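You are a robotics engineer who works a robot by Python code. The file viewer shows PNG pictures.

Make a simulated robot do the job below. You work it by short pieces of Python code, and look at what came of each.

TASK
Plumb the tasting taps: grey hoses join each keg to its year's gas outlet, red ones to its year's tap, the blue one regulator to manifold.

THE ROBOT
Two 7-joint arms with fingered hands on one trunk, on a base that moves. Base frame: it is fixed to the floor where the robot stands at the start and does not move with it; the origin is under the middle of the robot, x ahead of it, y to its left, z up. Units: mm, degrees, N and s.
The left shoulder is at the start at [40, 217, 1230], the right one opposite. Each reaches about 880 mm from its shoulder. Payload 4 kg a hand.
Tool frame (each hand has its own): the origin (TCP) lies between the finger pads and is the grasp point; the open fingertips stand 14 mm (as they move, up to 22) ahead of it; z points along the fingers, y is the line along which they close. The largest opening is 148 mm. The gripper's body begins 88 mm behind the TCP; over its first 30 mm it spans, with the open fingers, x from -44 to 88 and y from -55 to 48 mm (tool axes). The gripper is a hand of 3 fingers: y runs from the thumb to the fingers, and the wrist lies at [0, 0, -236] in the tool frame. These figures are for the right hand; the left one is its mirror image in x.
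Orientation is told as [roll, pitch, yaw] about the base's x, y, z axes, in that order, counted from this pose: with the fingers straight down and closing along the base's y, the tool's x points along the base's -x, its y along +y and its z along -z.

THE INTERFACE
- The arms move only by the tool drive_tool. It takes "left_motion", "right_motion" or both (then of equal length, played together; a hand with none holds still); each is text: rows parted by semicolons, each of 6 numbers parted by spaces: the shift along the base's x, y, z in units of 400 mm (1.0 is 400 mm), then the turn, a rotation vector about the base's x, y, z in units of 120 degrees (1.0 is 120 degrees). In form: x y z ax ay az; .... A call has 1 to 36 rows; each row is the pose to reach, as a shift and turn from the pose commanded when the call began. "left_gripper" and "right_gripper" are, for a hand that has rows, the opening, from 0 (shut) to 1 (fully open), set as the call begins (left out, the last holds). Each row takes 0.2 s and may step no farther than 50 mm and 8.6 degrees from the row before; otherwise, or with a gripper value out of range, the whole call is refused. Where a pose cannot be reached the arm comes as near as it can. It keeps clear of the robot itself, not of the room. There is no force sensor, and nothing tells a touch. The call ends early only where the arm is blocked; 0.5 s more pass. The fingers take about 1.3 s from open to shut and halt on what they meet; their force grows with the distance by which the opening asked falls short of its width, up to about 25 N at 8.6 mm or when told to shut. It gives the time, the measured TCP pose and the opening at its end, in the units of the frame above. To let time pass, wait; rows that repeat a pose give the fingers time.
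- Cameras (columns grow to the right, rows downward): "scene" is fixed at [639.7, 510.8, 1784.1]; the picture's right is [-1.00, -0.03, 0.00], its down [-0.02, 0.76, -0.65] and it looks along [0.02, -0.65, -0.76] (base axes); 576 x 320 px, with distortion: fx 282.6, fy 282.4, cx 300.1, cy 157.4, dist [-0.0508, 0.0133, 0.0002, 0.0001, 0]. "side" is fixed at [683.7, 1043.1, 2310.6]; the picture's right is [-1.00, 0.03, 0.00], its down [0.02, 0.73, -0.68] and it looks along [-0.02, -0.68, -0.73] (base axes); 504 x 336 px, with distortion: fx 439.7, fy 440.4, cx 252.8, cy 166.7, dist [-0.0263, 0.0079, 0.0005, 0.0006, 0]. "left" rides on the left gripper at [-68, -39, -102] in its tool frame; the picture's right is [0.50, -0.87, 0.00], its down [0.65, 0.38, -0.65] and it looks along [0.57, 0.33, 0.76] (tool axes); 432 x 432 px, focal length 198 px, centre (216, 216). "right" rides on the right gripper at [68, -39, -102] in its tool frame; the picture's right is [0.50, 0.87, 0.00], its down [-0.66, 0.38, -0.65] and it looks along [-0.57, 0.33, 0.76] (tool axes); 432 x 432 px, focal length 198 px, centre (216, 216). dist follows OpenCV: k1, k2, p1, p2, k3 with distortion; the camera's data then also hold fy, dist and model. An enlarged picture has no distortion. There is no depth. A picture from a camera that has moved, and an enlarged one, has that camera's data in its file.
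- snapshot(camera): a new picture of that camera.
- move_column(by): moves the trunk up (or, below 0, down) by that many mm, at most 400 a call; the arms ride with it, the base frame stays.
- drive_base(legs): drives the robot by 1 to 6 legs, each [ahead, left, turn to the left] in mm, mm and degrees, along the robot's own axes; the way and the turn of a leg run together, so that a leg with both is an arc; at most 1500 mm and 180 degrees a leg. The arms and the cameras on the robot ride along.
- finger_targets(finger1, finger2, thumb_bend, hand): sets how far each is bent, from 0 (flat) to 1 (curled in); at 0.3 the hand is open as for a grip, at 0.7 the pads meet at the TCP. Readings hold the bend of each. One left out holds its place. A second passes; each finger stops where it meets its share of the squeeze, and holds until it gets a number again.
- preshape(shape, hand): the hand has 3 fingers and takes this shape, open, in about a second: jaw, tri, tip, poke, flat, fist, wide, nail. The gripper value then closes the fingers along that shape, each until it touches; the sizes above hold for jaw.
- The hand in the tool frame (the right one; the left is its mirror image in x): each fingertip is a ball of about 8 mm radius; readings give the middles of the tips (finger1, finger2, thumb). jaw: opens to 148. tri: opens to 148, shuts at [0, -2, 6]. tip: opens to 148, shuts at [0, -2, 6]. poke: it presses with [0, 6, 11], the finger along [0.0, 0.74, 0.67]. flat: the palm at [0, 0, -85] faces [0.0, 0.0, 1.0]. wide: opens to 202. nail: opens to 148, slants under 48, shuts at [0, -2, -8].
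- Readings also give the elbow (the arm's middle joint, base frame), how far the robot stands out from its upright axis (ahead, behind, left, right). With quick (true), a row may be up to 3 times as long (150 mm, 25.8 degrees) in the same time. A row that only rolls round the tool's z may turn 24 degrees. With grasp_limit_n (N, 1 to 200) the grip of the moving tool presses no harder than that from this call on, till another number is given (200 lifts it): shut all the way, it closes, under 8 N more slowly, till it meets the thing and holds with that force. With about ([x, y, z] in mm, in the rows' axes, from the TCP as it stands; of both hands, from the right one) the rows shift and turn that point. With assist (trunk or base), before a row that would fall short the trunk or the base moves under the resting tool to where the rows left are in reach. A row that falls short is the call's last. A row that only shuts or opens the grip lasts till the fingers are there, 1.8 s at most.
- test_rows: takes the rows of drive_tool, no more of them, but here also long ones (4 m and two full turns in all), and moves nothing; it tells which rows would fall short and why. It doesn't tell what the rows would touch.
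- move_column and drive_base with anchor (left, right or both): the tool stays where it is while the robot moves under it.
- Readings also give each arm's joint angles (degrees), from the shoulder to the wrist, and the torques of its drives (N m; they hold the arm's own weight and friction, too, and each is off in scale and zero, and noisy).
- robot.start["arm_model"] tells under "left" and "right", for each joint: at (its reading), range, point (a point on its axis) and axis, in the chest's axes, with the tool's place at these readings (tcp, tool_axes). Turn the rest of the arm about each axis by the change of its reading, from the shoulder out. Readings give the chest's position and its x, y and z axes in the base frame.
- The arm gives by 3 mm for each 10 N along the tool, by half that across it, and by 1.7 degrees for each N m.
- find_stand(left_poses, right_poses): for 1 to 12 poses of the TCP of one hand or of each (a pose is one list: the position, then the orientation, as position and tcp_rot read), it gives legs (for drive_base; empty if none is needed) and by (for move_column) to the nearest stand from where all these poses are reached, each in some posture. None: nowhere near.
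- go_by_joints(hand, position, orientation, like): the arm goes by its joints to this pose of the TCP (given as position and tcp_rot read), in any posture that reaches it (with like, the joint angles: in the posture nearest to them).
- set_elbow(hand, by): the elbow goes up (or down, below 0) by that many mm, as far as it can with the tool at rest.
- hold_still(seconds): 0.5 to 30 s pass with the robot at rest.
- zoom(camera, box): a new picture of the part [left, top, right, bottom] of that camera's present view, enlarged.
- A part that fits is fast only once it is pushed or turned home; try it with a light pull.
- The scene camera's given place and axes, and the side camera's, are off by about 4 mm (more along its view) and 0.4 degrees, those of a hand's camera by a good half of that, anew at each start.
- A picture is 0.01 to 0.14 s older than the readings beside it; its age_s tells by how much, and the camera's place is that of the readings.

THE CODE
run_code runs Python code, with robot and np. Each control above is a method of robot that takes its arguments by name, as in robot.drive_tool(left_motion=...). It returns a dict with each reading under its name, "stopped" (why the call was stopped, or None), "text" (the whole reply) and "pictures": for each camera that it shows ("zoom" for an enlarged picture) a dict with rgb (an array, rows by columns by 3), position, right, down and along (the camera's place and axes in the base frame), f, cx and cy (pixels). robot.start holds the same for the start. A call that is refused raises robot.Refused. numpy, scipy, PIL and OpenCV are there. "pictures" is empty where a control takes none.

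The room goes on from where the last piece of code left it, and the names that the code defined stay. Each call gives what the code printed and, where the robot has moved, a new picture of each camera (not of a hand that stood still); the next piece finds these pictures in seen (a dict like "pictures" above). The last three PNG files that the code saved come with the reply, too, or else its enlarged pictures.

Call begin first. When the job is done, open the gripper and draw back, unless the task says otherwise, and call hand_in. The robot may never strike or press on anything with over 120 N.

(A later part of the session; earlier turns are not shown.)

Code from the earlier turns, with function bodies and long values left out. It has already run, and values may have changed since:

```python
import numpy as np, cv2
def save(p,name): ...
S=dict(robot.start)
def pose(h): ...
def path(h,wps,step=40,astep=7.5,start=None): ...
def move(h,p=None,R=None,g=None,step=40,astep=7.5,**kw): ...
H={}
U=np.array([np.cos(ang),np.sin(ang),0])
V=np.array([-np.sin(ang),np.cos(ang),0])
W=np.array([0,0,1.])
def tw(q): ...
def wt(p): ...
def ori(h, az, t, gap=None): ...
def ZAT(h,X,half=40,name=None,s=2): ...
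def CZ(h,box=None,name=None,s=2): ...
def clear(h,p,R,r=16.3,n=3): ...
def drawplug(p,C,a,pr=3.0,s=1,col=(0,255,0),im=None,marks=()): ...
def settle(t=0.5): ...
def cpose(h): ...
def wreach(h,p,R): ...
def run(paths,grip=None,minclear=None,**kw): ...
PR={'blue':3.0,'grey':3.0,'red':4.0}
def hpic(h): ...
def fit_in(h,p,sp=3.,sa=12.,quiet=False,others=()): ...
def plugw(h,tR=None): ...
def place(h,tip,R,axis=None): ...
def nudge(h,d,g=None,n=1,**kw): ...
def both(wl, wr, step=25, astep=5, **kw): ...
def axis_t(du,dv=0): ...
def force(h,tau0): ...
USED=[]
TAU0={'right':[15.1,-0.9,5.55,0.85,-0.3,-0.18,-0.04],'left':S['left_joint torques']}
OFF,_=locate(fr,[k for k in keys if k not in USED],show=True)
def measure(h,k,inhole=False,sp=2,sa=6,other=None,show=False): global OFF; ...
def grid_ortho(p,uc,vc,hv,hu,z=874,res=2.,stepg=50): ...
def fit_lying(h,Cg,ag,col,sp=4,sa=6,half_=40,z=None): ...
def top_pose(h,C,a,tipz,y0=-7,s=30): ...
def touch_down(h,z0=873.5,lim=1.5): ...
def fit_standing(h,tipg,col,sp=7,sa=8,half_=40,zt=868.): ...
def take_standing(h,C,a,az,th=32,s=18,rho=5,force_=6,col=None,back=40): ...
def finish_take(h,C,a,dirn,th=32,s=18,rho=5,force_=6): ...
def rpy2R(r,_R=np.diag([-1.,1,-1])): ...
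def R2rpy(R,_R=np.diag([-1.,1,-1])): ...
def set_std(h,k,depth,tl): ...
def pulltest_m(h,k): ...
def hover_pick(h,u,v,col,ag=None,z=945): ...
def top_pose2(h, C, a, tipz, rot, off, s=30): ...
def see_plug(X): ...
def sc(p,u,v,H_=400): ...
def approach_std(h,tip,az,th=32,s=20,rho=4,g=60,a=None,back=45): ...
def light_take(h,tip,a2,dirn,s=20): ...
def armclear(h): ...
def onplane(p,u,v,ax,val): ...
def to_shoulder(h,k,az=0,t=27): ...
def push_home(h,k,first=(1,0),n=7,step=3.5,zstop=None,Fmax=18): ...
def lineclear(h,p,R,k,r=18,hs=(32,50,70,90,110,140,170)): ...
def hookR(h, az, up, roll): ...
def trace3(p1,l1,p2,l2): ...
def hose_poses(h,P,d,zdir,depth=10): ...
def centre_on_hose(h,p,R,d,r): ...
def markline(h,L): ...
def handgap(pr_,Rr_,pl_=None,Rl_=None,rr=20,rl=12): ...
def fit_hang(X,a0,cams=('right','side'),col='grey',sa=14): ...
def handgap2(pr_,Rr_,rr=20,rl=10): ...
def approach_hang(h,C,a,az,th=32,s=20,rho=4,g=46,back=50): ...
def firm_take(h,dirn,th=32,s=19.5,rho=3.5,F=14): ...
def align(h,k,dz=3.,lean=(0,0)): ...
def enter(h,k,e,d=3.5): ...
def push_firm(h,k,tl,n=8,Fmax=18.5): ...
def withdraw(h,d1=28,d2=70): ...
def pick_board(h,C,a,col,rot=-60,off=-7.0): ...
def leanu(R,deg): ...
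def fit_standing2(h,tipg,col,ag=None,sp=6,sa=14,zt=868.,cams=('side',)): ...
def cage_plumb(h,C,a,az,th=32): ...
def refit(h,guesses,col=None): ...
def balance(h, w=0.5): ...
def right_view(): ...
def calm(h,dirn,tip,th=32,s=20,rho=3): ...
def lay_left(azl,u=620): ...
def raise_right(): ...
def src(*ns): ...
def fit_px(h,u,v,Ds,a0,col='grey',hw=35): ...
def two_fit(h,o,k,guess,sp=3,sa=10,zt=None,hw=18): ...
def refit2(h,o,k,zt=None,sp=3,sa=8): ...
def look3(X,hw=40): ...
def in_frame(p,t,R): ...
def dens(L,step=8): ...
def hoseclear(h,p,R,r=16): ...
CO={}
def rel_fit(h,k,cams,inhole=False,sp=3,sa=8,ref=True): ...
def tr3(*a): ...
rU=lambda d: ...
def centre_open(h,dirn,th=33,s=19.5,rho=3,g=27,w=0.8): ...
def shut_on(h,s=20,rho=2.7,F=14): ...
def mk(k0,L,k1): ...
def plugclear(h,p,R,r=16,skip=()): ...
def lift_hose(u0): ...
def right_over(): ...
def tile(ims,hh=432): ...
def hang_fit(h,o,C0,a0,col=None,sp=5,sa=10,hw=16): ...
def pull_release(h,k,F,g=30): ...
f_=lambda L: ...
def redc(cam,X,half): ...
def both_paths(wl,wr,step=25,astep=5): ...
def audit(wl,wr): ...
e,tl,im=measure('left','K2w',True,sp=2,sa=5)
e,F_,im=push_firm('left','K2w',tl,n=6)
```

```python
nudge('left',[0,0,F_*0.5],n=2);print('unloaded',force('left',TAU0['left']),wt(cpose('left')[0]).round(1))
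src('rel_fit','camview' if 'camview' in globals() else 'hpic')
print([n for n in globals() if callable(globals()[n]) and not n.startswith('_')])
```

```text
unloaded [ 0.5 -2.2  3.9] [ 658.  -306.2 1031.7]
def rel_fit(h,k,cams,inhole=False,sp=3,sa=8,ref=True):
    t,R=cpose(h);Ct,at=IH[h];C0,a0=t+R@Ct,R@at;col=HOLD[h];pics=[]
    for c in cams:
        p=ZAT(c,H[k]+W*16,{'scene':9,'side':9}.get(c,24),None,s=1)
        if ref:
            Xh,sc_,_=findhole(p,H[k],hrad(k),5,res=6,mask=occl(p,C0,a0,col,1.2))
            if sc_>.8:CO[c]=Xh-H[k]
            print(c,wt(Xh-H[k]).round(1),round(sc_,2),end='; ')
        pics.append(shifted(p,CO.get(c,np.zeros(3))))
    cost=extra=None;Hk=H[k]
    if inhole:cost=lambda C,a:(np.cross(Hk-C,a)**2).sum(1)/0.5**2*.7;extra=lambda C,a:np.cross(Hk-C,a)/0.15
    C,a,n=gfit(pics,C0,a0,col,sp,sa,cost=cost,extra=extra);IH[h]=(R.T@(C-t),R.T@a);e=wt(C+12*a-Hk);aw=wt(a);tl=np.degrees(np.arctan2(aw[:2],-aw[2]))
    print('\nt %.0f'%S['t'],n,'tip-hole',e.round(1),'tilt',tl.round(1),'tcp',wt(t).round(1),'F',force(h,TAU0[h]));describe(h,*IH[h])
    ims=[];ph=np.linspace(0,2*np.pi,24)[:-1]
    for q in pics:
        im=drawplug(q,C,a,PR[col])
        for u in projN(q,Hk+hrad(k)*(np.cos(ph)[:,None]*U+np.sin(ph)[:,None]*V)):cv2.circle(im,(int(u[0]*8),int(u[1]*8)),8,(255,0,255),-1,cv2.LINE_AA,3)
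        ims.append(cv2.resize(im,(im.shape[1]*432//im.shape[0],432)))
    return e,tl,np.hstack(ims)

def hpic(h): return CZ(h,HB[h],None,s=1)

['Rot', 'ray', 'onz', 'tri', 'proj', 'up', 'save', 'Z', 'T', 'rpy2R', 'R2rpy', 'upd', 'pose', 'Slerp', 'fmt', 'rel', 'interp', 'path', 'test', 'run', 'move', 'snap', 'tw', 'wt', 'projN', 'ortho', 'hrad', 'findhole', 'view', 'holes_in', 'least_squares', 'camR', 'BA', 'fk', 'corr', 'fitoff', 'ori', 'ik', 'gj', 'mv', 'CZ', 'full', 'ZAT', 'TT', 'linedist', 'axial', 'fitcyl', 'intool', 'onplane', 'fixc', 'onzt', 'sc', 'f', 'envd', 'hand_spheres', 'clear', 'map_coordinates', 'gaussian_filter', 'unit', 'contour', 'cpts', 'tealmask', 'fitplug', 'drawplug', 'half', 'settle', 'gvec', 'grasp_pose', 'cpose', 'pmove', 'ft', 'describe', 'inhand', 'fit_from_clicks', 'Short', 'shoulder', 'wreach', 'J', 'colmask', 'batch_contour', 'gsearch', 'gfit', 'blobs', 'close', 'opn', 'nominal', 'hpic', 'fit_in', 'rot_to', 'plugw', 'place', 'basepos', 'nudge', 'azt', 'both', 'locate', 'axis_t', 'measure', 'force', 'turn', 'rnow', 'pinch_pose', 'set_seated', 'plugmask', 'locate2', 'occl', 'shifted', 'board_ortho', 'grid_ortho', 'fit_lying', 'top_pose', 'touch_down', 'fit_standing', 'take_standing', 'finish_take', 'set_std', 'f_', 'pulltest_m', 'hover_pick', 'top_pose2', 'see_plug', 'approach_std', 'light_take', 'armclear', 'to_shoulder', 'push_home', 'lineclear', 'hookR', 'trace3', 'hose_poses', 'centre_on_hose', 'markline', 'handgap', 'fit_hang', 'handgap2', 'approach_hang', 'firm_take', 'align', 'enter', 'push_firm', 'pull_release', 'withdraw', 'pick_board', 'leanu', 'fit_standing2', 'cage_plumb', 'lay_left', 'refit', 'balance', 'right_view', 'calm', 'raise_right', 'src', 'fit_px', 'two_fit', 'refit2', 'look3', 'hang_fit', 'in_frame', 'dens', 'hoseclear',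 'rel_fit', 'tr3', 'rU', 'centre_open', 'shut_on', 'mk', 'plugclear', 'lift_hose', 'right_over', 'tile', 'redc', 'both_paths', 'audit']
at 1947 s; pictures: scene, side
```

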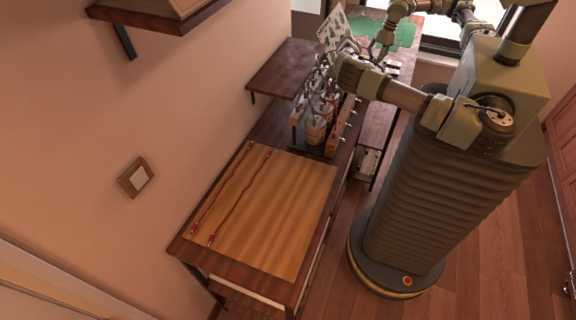

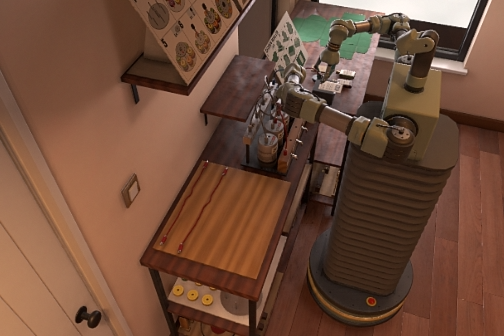

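```python
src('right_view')
CAMT={'right':(np.array([68,-39,-102.]),np.array([.5,.87,0]),np.array([-.66,.38,-.65]),np.array([-.57,.33,.76])),'left':(np.array([-68,-39,-102.]),np.array([.5,-.87,0]),np.array([.65,.38,-.65]),np.array([.57,.33,.76]))}
def campix(h,p,R,X):
    c,r,d,a=CAMT[h];x=R.T@(X-p)-c;return np.array([216+198*(x@r)/(x@a),216+198*(x@d)/(x@a)]),wt(p+R@c),np.linalg.norm(x)
for pos_ in [(540,-460,1040),(520,-440,1020),(530,-470,1060)]:
  for az_,tt_ in [(48,14),(48,35),(70,35),(70,48),(90,35),(90,48)]:
    p_,R_=tw(pos_),ori('right',az_,tt_);px_,c_,d_=campix('right',p_,R_,H['K2w'])
    print(pos_,az_,tt_,px_.round(),c_.round(),round(d_),clear('right',p_,R_,n=1),handgap(p_,R_),round(wreach('right',p_,R_)))
```

```text
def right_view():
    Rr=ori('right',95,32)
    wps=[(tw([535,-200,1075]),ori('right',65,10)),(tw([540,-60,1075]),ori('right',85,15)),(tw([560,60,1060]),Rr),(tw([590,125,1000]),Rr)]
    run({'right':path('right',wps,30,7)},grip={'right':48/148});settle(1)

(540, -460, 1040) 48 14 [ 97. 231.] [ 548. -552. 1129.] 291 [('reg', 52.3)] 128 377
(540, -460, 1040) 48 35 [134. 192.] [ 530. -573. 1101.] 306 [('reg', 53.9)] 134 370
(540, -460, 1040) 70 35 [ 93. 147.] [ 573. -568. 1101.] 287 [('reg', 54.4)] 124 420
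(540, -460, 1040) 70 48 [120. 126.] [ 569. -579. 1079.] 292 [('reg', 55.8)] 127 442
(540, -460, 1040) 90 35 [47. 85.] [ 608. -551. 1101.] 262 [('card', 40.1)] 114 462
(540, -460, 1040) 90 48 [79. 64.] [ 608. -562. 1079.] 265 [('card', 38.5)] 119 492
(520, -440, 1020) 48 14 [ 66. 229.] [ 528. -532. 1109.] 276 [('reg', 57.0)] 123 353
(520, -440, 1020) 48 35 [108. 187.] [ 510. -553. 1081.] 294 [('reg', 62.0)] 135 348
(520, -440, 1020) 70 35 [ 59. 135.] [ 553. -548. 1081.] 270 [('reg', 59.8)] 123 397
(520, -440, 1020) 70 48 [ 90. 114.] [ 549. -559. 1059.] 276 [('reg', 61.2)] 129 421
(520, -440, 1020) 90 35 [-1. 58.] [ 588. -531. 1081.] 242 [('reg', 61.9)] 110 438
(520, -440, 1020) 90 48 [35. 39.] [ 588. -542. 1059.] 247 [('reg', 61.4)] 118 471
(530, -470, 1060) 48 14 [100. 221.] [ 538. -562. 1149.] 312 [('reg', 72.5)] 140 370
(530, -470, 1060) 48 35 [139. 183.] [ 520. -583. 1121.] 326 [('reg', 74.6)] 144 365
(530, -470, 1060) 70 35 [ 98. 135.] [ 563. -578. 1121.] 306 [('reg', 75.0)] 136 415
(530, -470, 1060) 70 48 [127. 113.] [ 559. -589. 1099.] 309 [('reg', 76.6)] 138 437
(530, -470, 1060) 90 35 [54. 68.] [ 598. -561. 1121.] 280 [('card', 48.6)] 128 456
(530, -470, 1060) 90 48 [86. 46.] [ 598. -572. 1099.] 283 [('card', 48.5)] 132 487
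at 1947 s; pictures: none, as the robot has not moved
```

```python
move('right',tw([525,-462,1045]),ori('right',64,40),step=20,astep=6);settle(0.5)
q1=ZAT('right',H['K2w']+W*14,24,None,s=2);q2=CZ('left',[150,70,310,230],None,s=2)
i1=drawplug(q1,H['K2w'],-W,PR['red']);i2=drawplug(q2,H['K2g'],-W,PR['grey'])
save(np.hstack([q1['rgb'],i1]),'a');save(i2,'b')
```

```text
at 1949 s; pictures: scene, right, side, a.png, b.png
```

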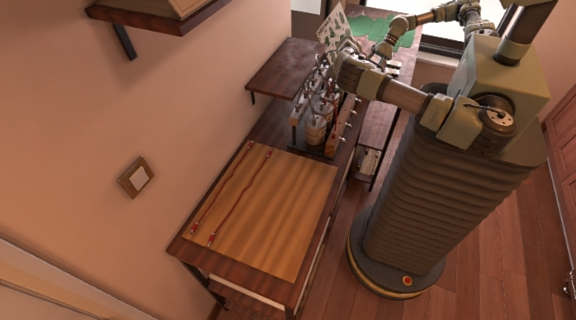

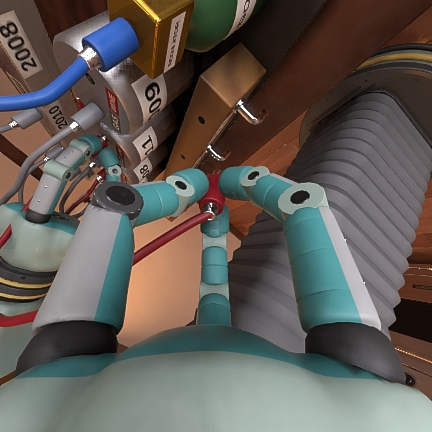

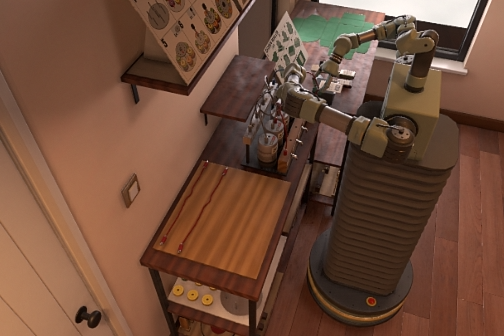

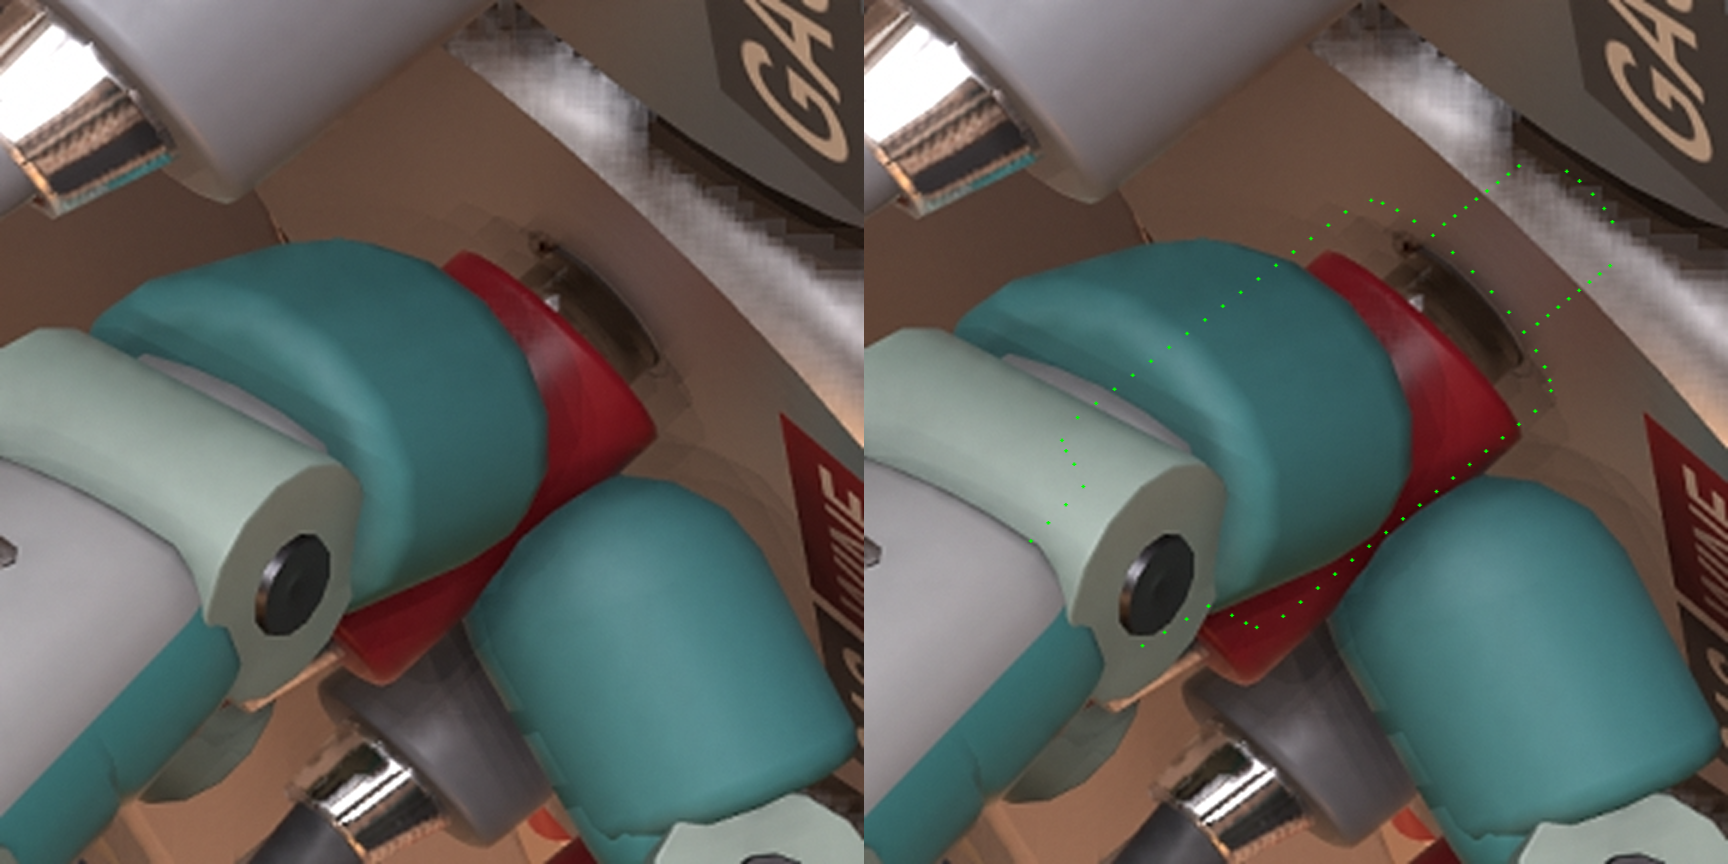

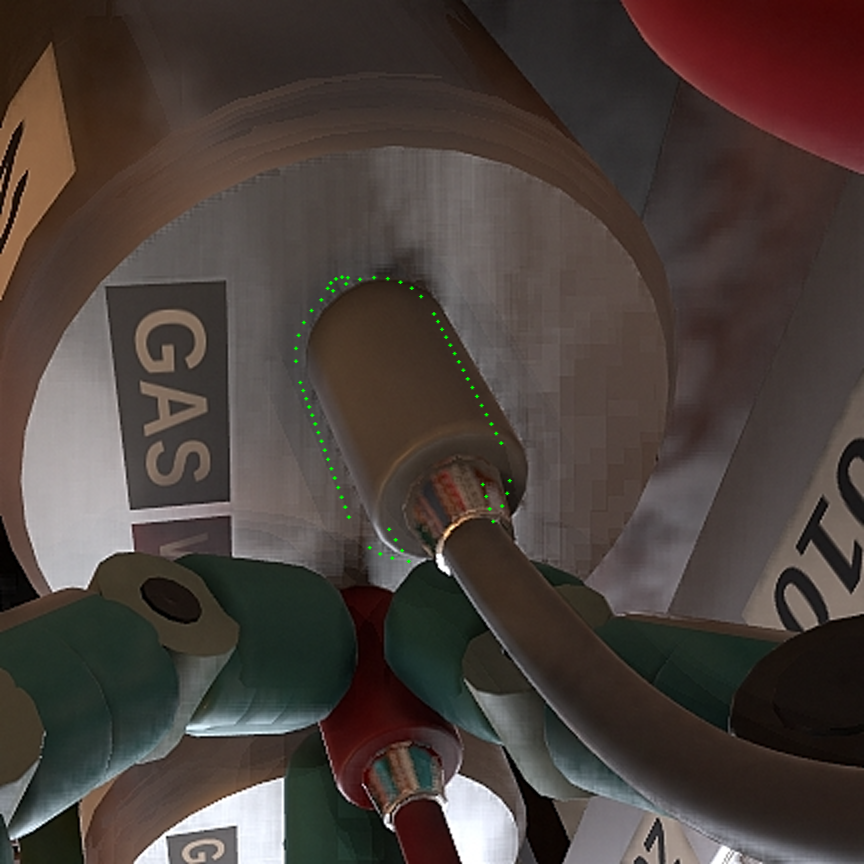

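```python
e,tl,im=measure('left','K2w',True,sp=2,sa=6,other='right');save(im,'a')
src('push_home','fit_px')
print(S['left_fingertips'])
```

```text
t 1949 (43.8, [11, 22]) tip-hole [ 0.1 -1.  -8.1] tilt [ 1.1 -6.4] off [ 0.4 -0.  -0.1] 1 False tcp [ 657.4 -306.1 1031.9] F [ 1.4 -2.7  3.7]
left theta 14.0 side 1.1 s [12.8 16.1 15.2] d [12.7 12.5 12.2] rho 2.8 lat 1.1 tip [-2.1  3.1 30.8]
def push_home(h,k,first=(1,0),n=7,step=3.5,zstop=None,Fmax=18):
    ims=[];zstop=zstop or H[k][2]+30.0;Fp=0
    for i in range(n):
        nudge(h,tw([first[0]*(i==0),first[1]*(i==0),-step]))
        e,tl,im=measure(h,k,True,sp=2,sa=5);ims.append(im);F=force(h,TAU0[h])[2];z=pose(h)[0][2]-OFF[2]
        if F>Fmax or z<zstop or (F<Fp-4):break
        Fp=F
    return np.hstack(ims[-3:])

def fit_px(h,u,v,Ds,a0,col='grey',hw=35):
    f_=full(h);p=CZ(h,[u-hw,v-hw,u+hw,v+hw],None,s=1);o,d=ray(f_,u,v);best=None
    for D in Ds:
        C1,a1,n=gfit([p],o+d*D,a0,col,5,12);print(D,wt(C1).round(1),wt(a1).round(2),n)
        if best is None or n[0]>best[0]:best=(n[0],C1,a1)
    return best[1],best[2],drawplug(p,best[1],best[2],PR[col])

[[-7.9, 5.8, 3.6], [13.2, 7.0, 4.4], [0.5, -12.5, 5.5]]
at 1949 s; pictures: a.png
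```

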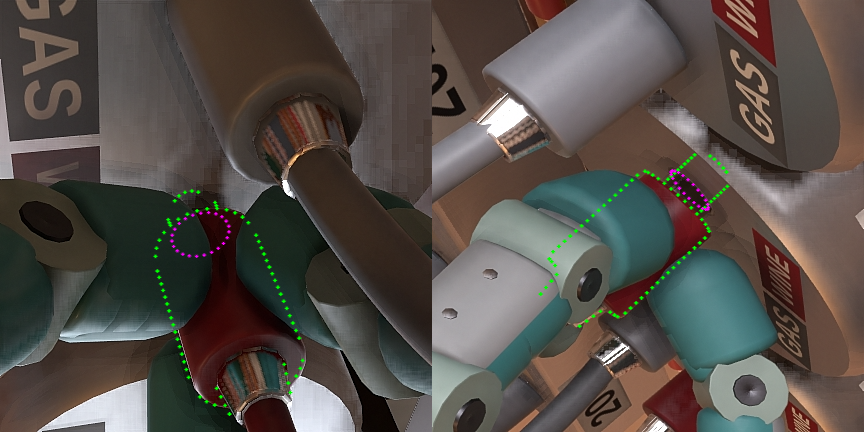

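```python
nudge('left',tw([0.6,-2.2,0]));e,tl,im=measure('left','K2w',True,sp=2,sa=6,other='right');ims=[im]
for i in range(4):
    nudge('left',tw([0.2*tl[0],0.2*tl[1],-3.5]));e,tl,im=measure('left','K2w',True,sp=2,sa=6,other='right');ims.append(im);F_=force('left',TAU0['left'])[2]
    if F_>19 or (e[2]<-11.3 and F_>13):break
save(np.vstack([ims[0],ims[-1]]),'a')
```

```text
t 1950 (45.3, [16, 13]) tip-hole [ 0.2 -0.7 -8. ] tilt [ 0.5 -5.2] off [ 0.1  0.4 -0.2] 1 False tcp [ 657.6 -306.7 1032.2] F [-0.3  0.9  3.2]
left theta 14.9 side 0.5 s [12.6 16.3 15.2] d [12.8 12.7 11.9] rho 2.8 lat 0.8 tip [-2.7  2.8 30.7]
t 1950 (48.9, [14, 17]) tip-hole [ 0.1 -0.6 -8. ] tilt [ 0.6 -4.3] off [ 0.2  0.5 -0.3] 1 False tcp [ 657.3 -306.9 1032. ] F [-1.6  3.4 10.2]
left theta 15.3 side -0.3 s [12.4 16.3 14.8] d [12.9 12.6 11.9] rho 3.0 lat 0.8 tip [-2.9  2.5 30.5]
t 1951 (48.7, [12, 24]) tip-hole [  0.3  -0.2 -10.6] tilt [ 1.9 -1.2] off [ 0.5  0.5 -0.4] 1 False tcp [ 656.6 -307.8 1030. ] F [-1.2  4.8 12. ]
left theta 15.7 side -3.6 s [12.4 17.6 14.8] d [12.7 12.3 11.9] rho 3.3 lat 0.8 tip [-3.7  1.2 31.1]
t 1952 (43.9, [7, 27]) tip-hole [  0.3  -0.  -11.9] tilt [ 2.1 -0.1] off [0. 0. 0.] 1 False tcp [ 657.6 -307.7 1028.5] F [-3.3  6.  14.8]
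left theta 15.9 side -4.6 s [12.1 17.5 14.3] d [12.  11.8 12.9] rho 2.5 lat 1.6 tip [-4.2  1.8 30.5]
at 1952 s; pictures: scene, left, side, a.png
```

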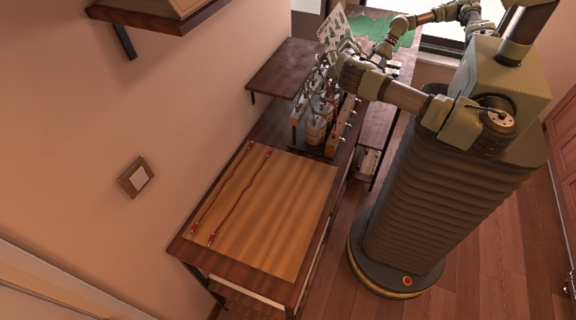

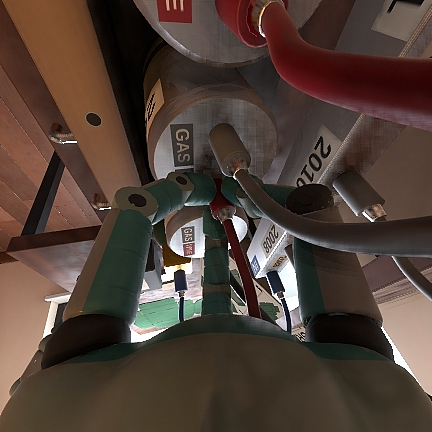

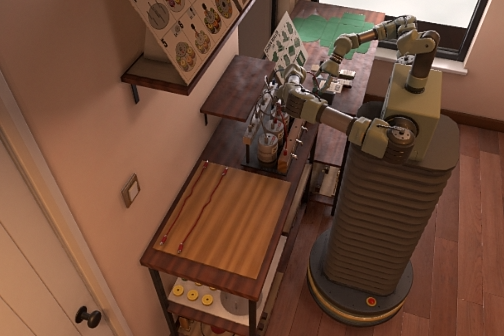

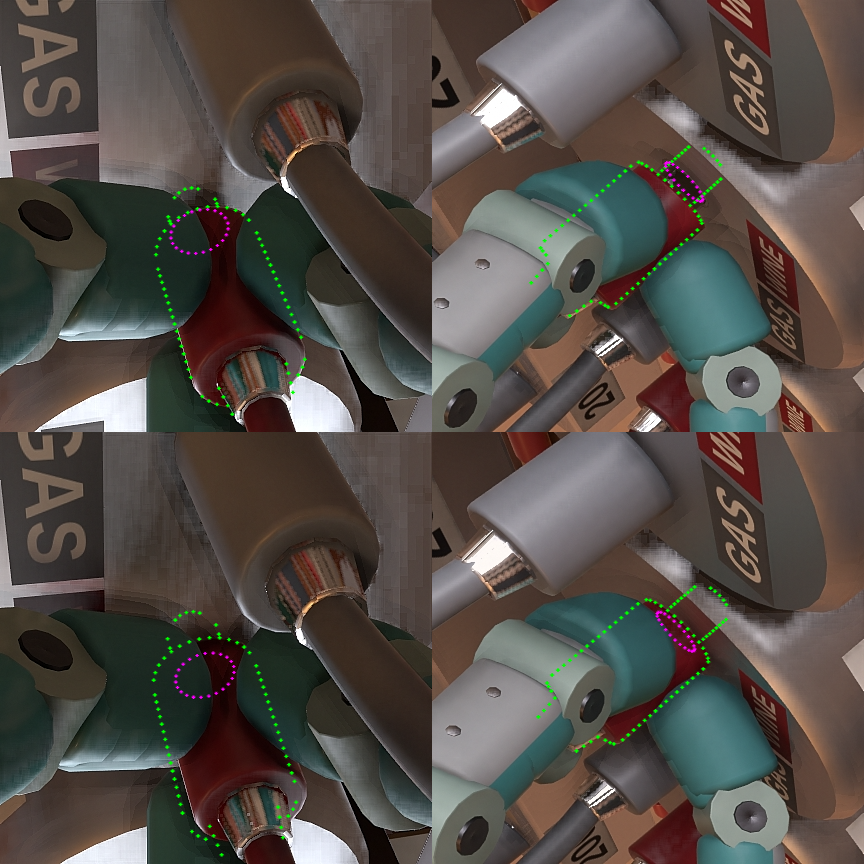

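```python
nudge('left',tw([-0.8,1.5,-2]));e,tl,im=measure('left','K2w',True,sp=2,sa=6,other='right');F_=force('left',TAU0['left'])[2]
nudge('left',tw([-0.5,1.0,0]))
e,tl,im2=pull_release('left','K2w',F_,g=25)
q1=ZAT('right',H['K2w']+W*14,24,'b',s=1);save(np.hstack([im,im2]),'a')
```

```text
t 1952 (43.3, [8, 23]) tip-hole [  0.1  -0.5 -11.8] tilt [ 1.3 -2.2] off [ 0.  -0.1  0.1] 1 False tcp [ 657.5 -307.5 1028.1] F [-1.8  2.6 16.3]
left theta 15.8 side -2.4 s [11.7 16.6 14.3] d [12.1 12.2 12.5] rho 2.6 lat 1.3 tip [-3.6  2.3 30.2]
unloaded [ 0.8 -1.4  2. ]
pull 0.4 -3.5
pull 0.7 -9.3
t 1958 (42.2, [44]) tip-hole [ -0.3   0.6 -13. ] tilt [-0.9  3.2] off [ 0.5 -0.3  0. ] 1 False tcp [ 656.8 -307.8 1032. ] F [ 0.8 -1.4 -1.3]
left theta 20.2 side -6.4 s [ 9.7 22.4 18. ] d [24.2 15.9 19.6] rho 4.5 lat 1.8 tip [-6.1  1.6 34.8]
at 1958 s; pictures: scene, left, side, b.png, a.png
```

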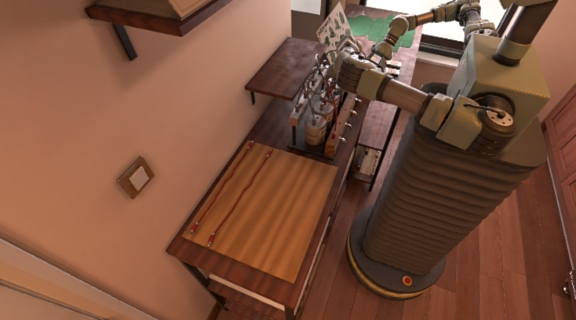

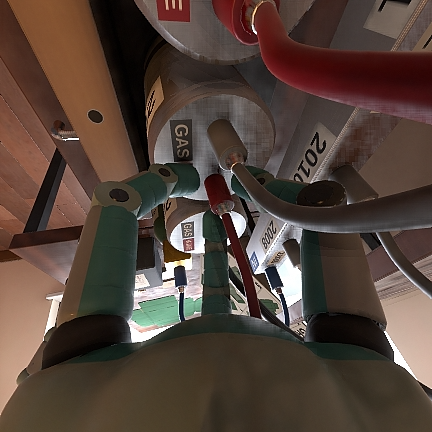

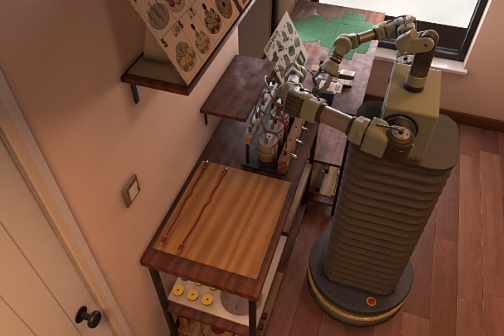

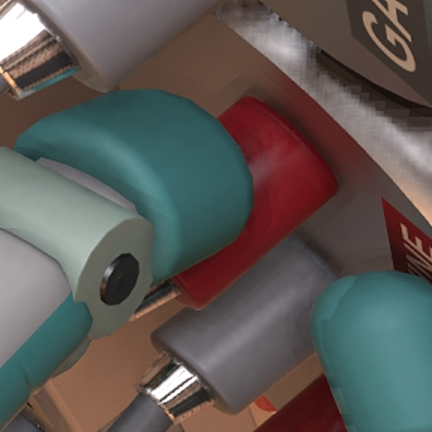

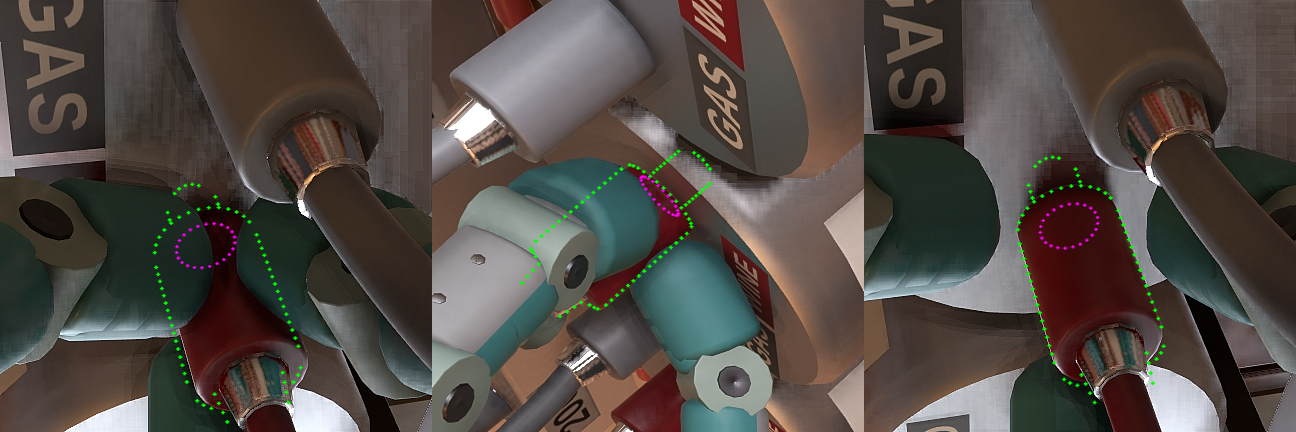

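```python
USED.append('K2w')
t_,R_=pose('left')
run({'left':path('left',[(t_+W*22,None),(t_+W*30-45*U+14*V,None),(t_+W*40-130*U+40*V,None)],12,5)})
im=fit_in('right',hpic('right'),2,8)
for az_ in (-30,-15,0,15,30,45):
    p_,R_=place('right',H['T3']-W*12,ori('right',az_,14),axis_t(0));hc=hoseclear('right',p_,R_)
    print(az_,clear('right',p_,R_,n=2),plugclear('right',p_,R_),min(hc.values()),round(wreach('right',p_,R_)))
for pos_ in [(520,-230,1000),(500,-220,1020)]:
  for az_,tt_ in [(-50,15),(-50,35),(-70,35),(-70,48)]:
    p_,R_=tw(pos_),ori('left',az_,tt_);px_,c_,d_=campix('left',p_,R_,H['T3'])
    print(pos_,az_,tt_,px_.round(),c_.round(),round(d_),clear('left',p_,R_,n=1),min(hoseclear('left',p_,R_).values()),round(wreach('left',p_,R_)))
save(im,'a')
```

```text
(33.2, [23]) right theta 10.5 side 2.1 s [14.6 17.1 18.1] d [14.4 10.9 14. ] rho 1.8 lat -2.2 tip [ 2.3  2.7 33.9]
-30 [('keg3', 3.5), ('tap', 4.5)] ('K3g', 31.7) 37 387
-15 [('tap', 4.5), ('keg3', 13.6)] ('R', 37.3) 42 387
0 [('tap', 4.5), ('reg', 12.9)] ('R', 29.9) 34 389
15 [('tap', 4.5), ('reg', 13.8)] ('R', 28.0) 32 395
30 [('keg3', 3.8), ('tap', 4.5)] ('R', 32.3) 33 404
45 [('keg3', -7.8), ('tap', 4.5)] ('R', 21.2) 13 414
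(520, -230, 1000) -50 15 [282. 229.] [ 530. -137. 1088.] 291 [('taps', 47.2)] 35 431
(520, -230, 1000) -50 35 [255. 200.] [ 514. -117. 1061.] 300 [('taps', 42.6)] 44 369
(520, -230, 1000) -70 35 [284. 171.] [ 553. -122. 1061.] 290 [('taps', 42.3)] 5 387
(520, -230, 1000) -70 48 [262. 152.] [ 549. -111. 1039.] 292 [('taps', 40.1)] 7 371
(500, -220, 1020) -50 15 [290. 217.] [ 510. -127. 1108.] 314 [('taps', 71.9)] 53 406
(500, -220, 1020) -50 35 [258. 187.] [ 494. -107. 1081.] 322 [('taps', 67.0)] 67 342
(500, -220, 1020) -70 35 [288. 154.] [ 533. -112. 1081.] 310 [('taps', 66.0)] 25 360
(500, -220, 1020) -70 48 [263. 135.] [ 529. -101. 1059.] 311 [('taps', 63.9)] 28 343
at 1961 s; pictures: scene, left, side, a.png
```

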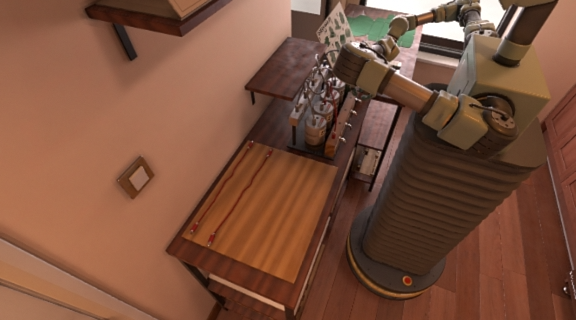

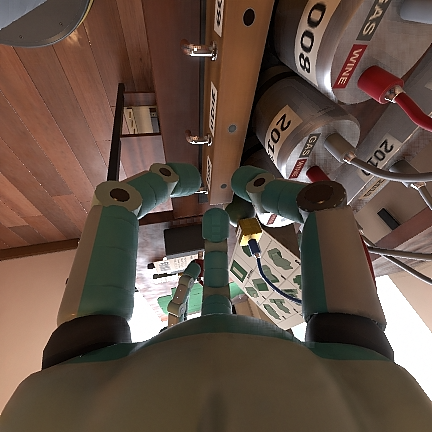

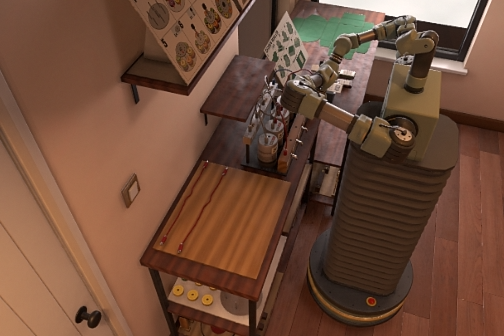

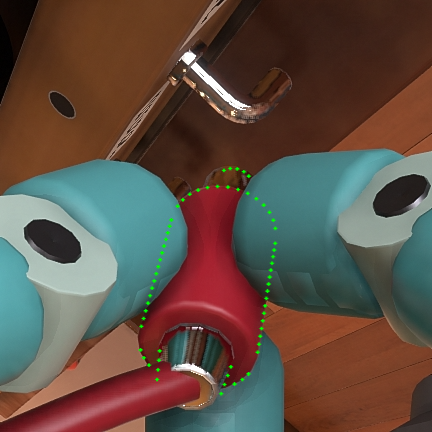

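```python
p_,R_=place('right',H['T3']+W*14,ori('right',8,10),axis_t(0))
WL=[(tw([505,-230,1060]),ori('left',-50,35)),(tw([495,-200,1025]),ori('left',-62,46)),(tw([495,-200,1025]),ori('left',-62,46))]
WR=[(tw([520,-440,1050]),ori('right',40,25)),(p_-35*U+W*35,R_),(p_,R_)]
audit(WL,WR)
print(campix('left',*WL[-1],H['T3']),clear('left',*WL[-1],r=55),hoseclear('left',*WL[-1],55))
```

```text
left hose {'B': 193, 'RB': 57, 'K3M0': 133, 'M3K1': 85, 'M2K0': 132, 'M1K2': 96} env ('taps', 70.8) plug ('T0', 93.8) reach 316 422
right hose {'B': 32, 'RB': 134, 'K3M0': 61, 'M3K1': 133, 'M2K0': 148, 'M1K2': 90} env ('keg3', 20.2) plug ('R', 28.5) reach 324 386
gap 124 dist 194 211
(array([257.76749461, 153.8551074 ]), array([ 507.54951724,  -79.23778732, 1067.5205551 ]), np.float64(337.784301487866)) [('taps', 53.3), ('keg1', 68.8), ('tap', 80.2)] {'B': 264, 'RB': 57, 'K3M0': 178, 'M3K1': 97, 'M2K0': 132, 'M1K2': 120}
at 1961 s; pictures: none, as the robot has not moved
```

```python
both(WL,WR,step=15,astep=5,grip={'left':100/148});settle(0.5)
TAU0['right']=S['right_joint torques']
e,tl,im=measure('right','T3',other='left',show=True);save(im,'a')
```

```text
Traceback (most recent call last):
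  File "code434", line 1, in <module>
    both(WL,WR,step=15,astep=5,grip={'left':100/148});settle(0.5)
    ~~~~^^^^^^^^^^^^^^^^^^^^^^^^^^^^^^^^^^^^^^^^^^^^^
  File "code72", line 12, in both
    return run({'left':pl,'right':pr_},**kw)
  File "code49", line 9, in run
    return _run0(paths,grip,**kw)
  File "code47", line 14, in run
    if r['stopped'] or msg: raise Short(str(r['stopped'])+' '+' '.join(msg)+' '+str({h:(wt(pose(h)[0]).round(),S[h+'_joint angles']) for h in paths}))
                            ^^^^^^^^^^^^^^^^^^^^^^^^^^^^^^^^^^^^^^^^^^^^^^^^^^^^^^^^^^^^^^^^^^^^^^^^^^^^^^^^^^^^^^^^^^^^^^^^^^^^^^^^^^^^^^^^^^^^^^^^^^
Short: None left hand out of reach, approached as far as the arm can: row 10 (row 10: joint 5 at its end (1 is at the shoulder); short by 6.0 mm and 3.0 degrees) {'left': (array([ 501., -216., 1044.]), [96.2, 9.6, -116.6, 131.9, -164.7, 68.8, 129.8]), 'right': (array([ 532., -410., 1036.]), [76.5, 71.8, -86.7, 132.8, -134.2, 85.2, 77.2])}
at 1963 s; pictures: scene, right, left, side
```

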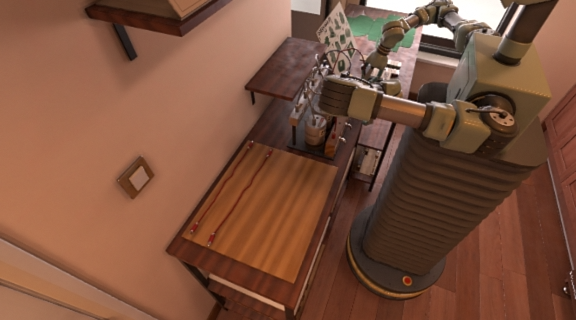

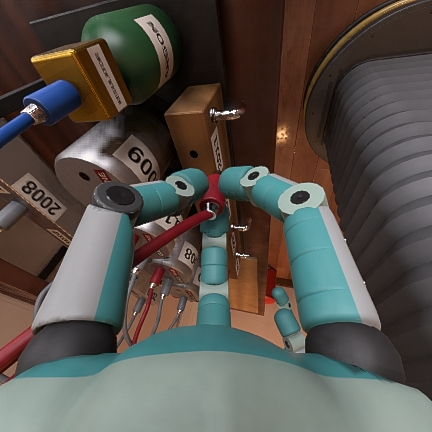

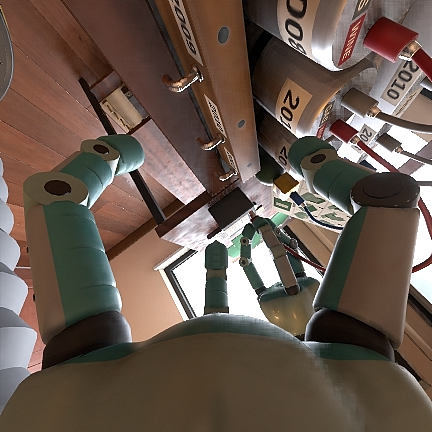

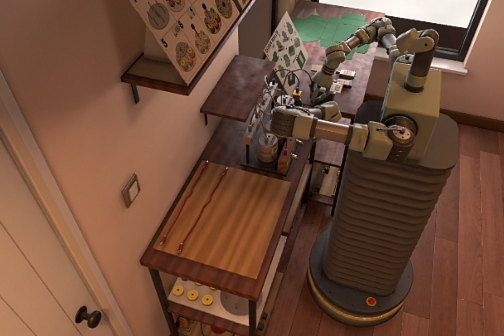

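```python
run({'right':path('right',WR[1:],15,5)});settle(0.5)
TAU0['right']=S['right_joint torques']
e,tl,im=measure('right','T3',other='left',show=True);save(im,'a')
```

```text
{'T3': [1.2, 0.8], 'T2': [1.5, 0.3]}
{}
t 1966 (36.5, [25]) tip-hole [-2.5 -0.5 14.1] tilt [1.  0.3] off [ 1.4  1.1 -0.4] 2 True tcp [ 575.  -388.3  992.1] F [0. 0. 0.]
right theta 9.6 side 2.1 s [14.  16.2 17.1] d [13.8 11.7 13.6] rho 1.3 lat -1.6 tip [ 2.5  2.1 33. ]
at 1966 s; pictures: scene, right, side, a.png
```

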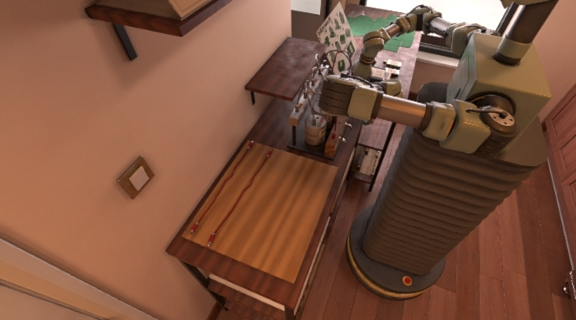

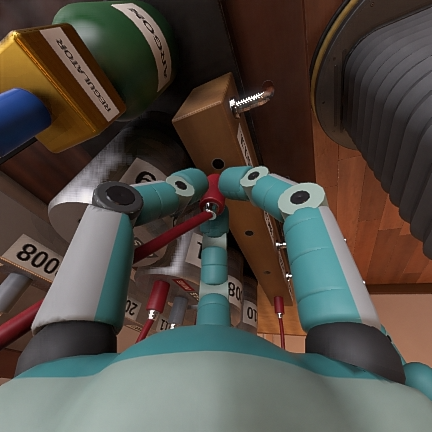

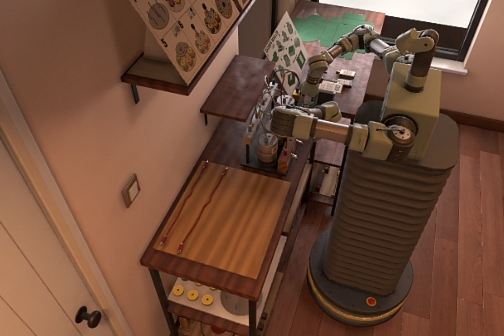

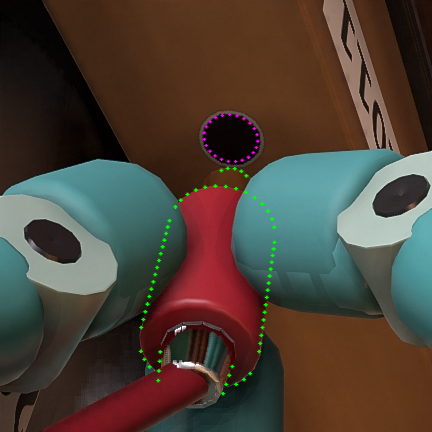

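```python
e,tl,im=align('right','T3')
q1=ZAT('left',H['T3']+W*14,20,None,s=1);tip_,ax_=plugw('right',cpose('right'))
i1=drawplug(q1,tip_-12*ax_-OFF,ax_,PR['red']);save(np.hstack([im,i1]),'a')
```

```text
t 1967 (37.1, [26]) tip-hole [0.5 0.  3.1] tilt [-0.3 -0.3] off [0.5 0.  0.1] 2 False tcp [ 578.7 -387.5  981.3] F [0.4 0.1 0.2]
right theta 9.9 side 2.4 s [14.  16.4 17.2] d [13.9 11.5 13.7] rho 1.4 lat -1.7 tip [ 2.6  2.1 33.2]
at 1967 s; pictures: scene, right, side, a.png
```

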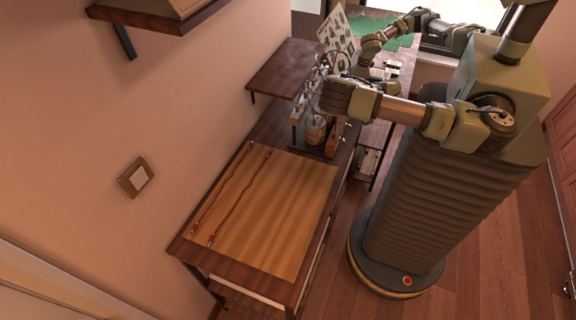

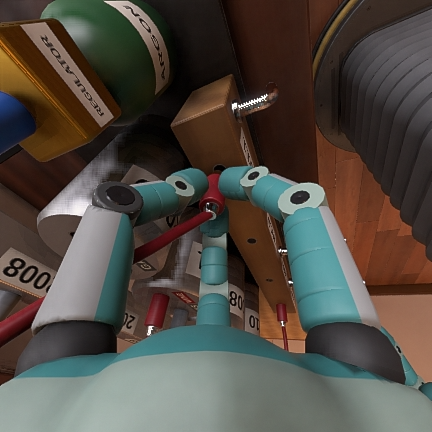

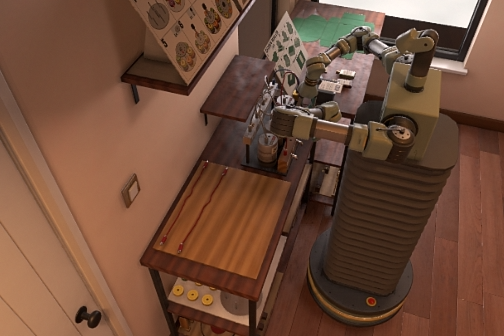

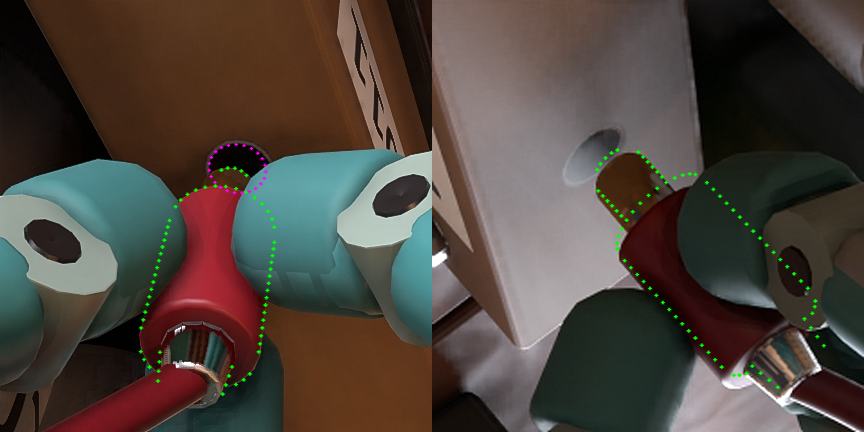

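```python
e,tl,im=rel_fit('right','T3',('right','left'),sp=2,sa=6);save(im,'a')
```

```text
right [-0.2 -1.5  0. ] 0.55; left [1.5 0.2 0. ] 0.58; 
t 1967 (51.5, [13, 30]) tip-hole [ 1.  -0.5  4.1] tilt [1.  2.1] tcp [ 579.1 -387.5  981.4] F [0.4 0.1 0.2]
right theta 8.2 side 0.2 s [13.6 14.9 16.7] d [12.9 13.4 12.5] rho 0.5 lat -0.1 tip [ 2.8  1.6 32.3]
at 1967 s; pictures: a.png
```

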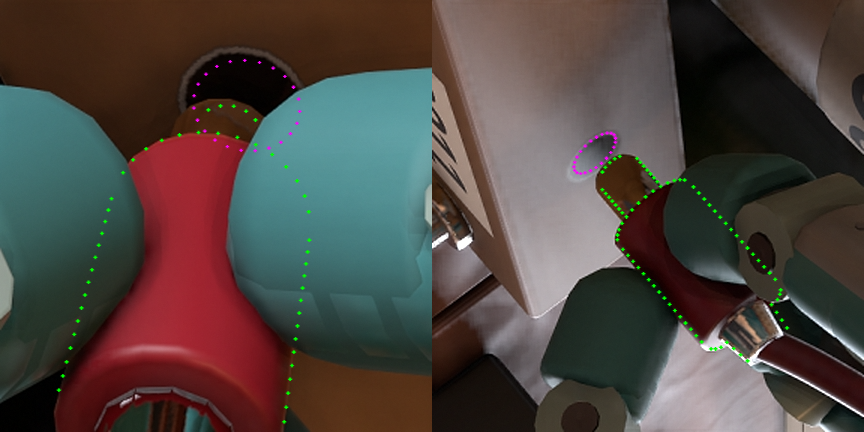

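```python
CO.clear()
e,tl,im=enter('right','T3',np.array([0.7,0.0,3.4]),d=4)
q1=ZAT('left',H['T3']+W*14,20,None,s=1);save(np.hstack([im,q1['rgb']]),'a')
```

```text
t 1968 (34.9, [28]) tip-hole [-0.  -0.  -3.5] tilt [-0.2 -0.7] off [ 1.6 -0.2  0.1] 1 False tcp [ 578.1 -387.2  974.4] F [-0.9 -0.9  2.7]
right theta 9.9 side 2.7 s [13.6 16.2 16.8] d [13.6 11.8 13.5] rho 1.4 lat -1.5 tip [ 2.8  1.8 32.9]
at 1968 s; pictures: scene, right, side, a.png
```

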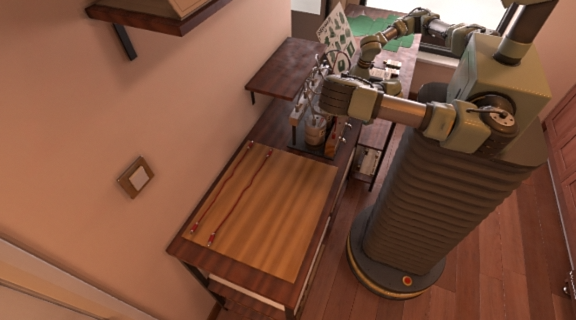

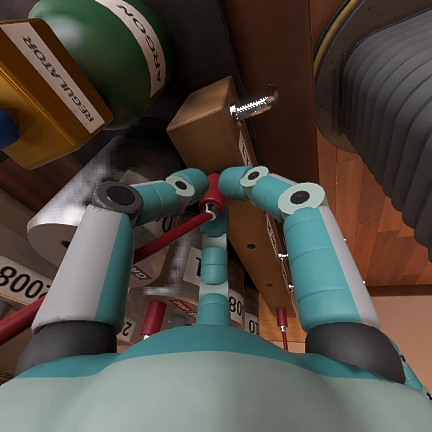

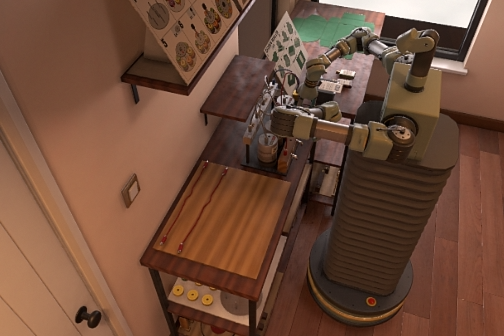

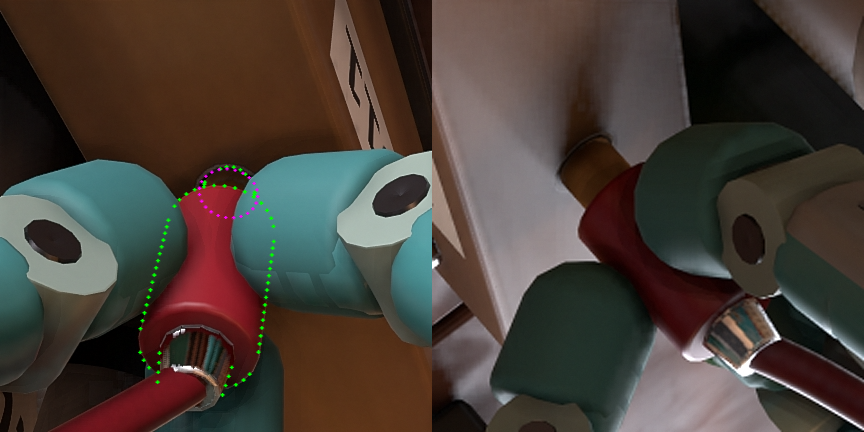

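```python
e,F_,im=push_firm('right','T3',tl,n=6,Fmax=17)
q1=ZAT('left',H['T3']+W*14,20,None,s=1);save(np.hstack([im[:,-864:],q1['rgb']]),'a')
```

```text
gap 11.9 [[11.2, 4.9, 4.6], [-10.7, 7.9, 4.7], [-0.3, -11.9, 4.8]]
t 1970 (29.4, [20]) tip-hole [-0.  -0.2 -6.9] tilt [ 0.1 -2.4] off [ 1.9 -1.  -0.4] 1 False tcp [ 578.3 -386.6  969.7] F [-1.3 -1.2  6.9]
right theta 9.9 side 4.3 s [13.  16.9 15.2] d [13.4 11.3 12.8] rho 0.9 lat -1.5 tip [ 3.3  1.3 31.6]
t 1970 (29.7, [17]) tip-hole [-0.2 -0.3 -8.1] tilt [-0.7 -2.9] off [1.1 0.6 1.6] 1 False tcp [ 578.5 -386.4  967.9] F [-1.7 -0.9 11. ]
right theta 10.9 side 4.8 s [12.1 16.4 14.6] d [13.3 11.4 12.7] rho 0.9 lat -1.4 tip [ 3.7  1.3 30.8]
t 1971 (28.9, [17]) tip-hole [ -0.1  -0.  -11.1] tilt [-0.1 -0.6] off [ 1.5 -0.1  0.2] 1 False tcp [ 579.1 -386.2  963.8] F [-2.7 -1.6  9.8]
right theta 9.9 side 2.6 s [11.3 14.8 13.8] d [12.4 12.6 12.3] rho 0.0 lat -0.5 tip [ 3.8  1.6 29.7]
t 1972 (28.7, [17]) tip-hole [  0.2   0.  -11.7] tilt [ 1.2 -0.2] off [0.3 0.3 0.7] 1 False tcp [ 578.8 -386.2  962.8] F [-3.1 -1.7 16.7]
right theta 8.7 side 2.5 s [11.2 14.3 13.4] d [12.4 12.7 12.2] rho 0.0 lat -0.5 tip [ 3.4  1.3 29.4]
at 1972 s; pictures: scene, right, side, a.png
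```

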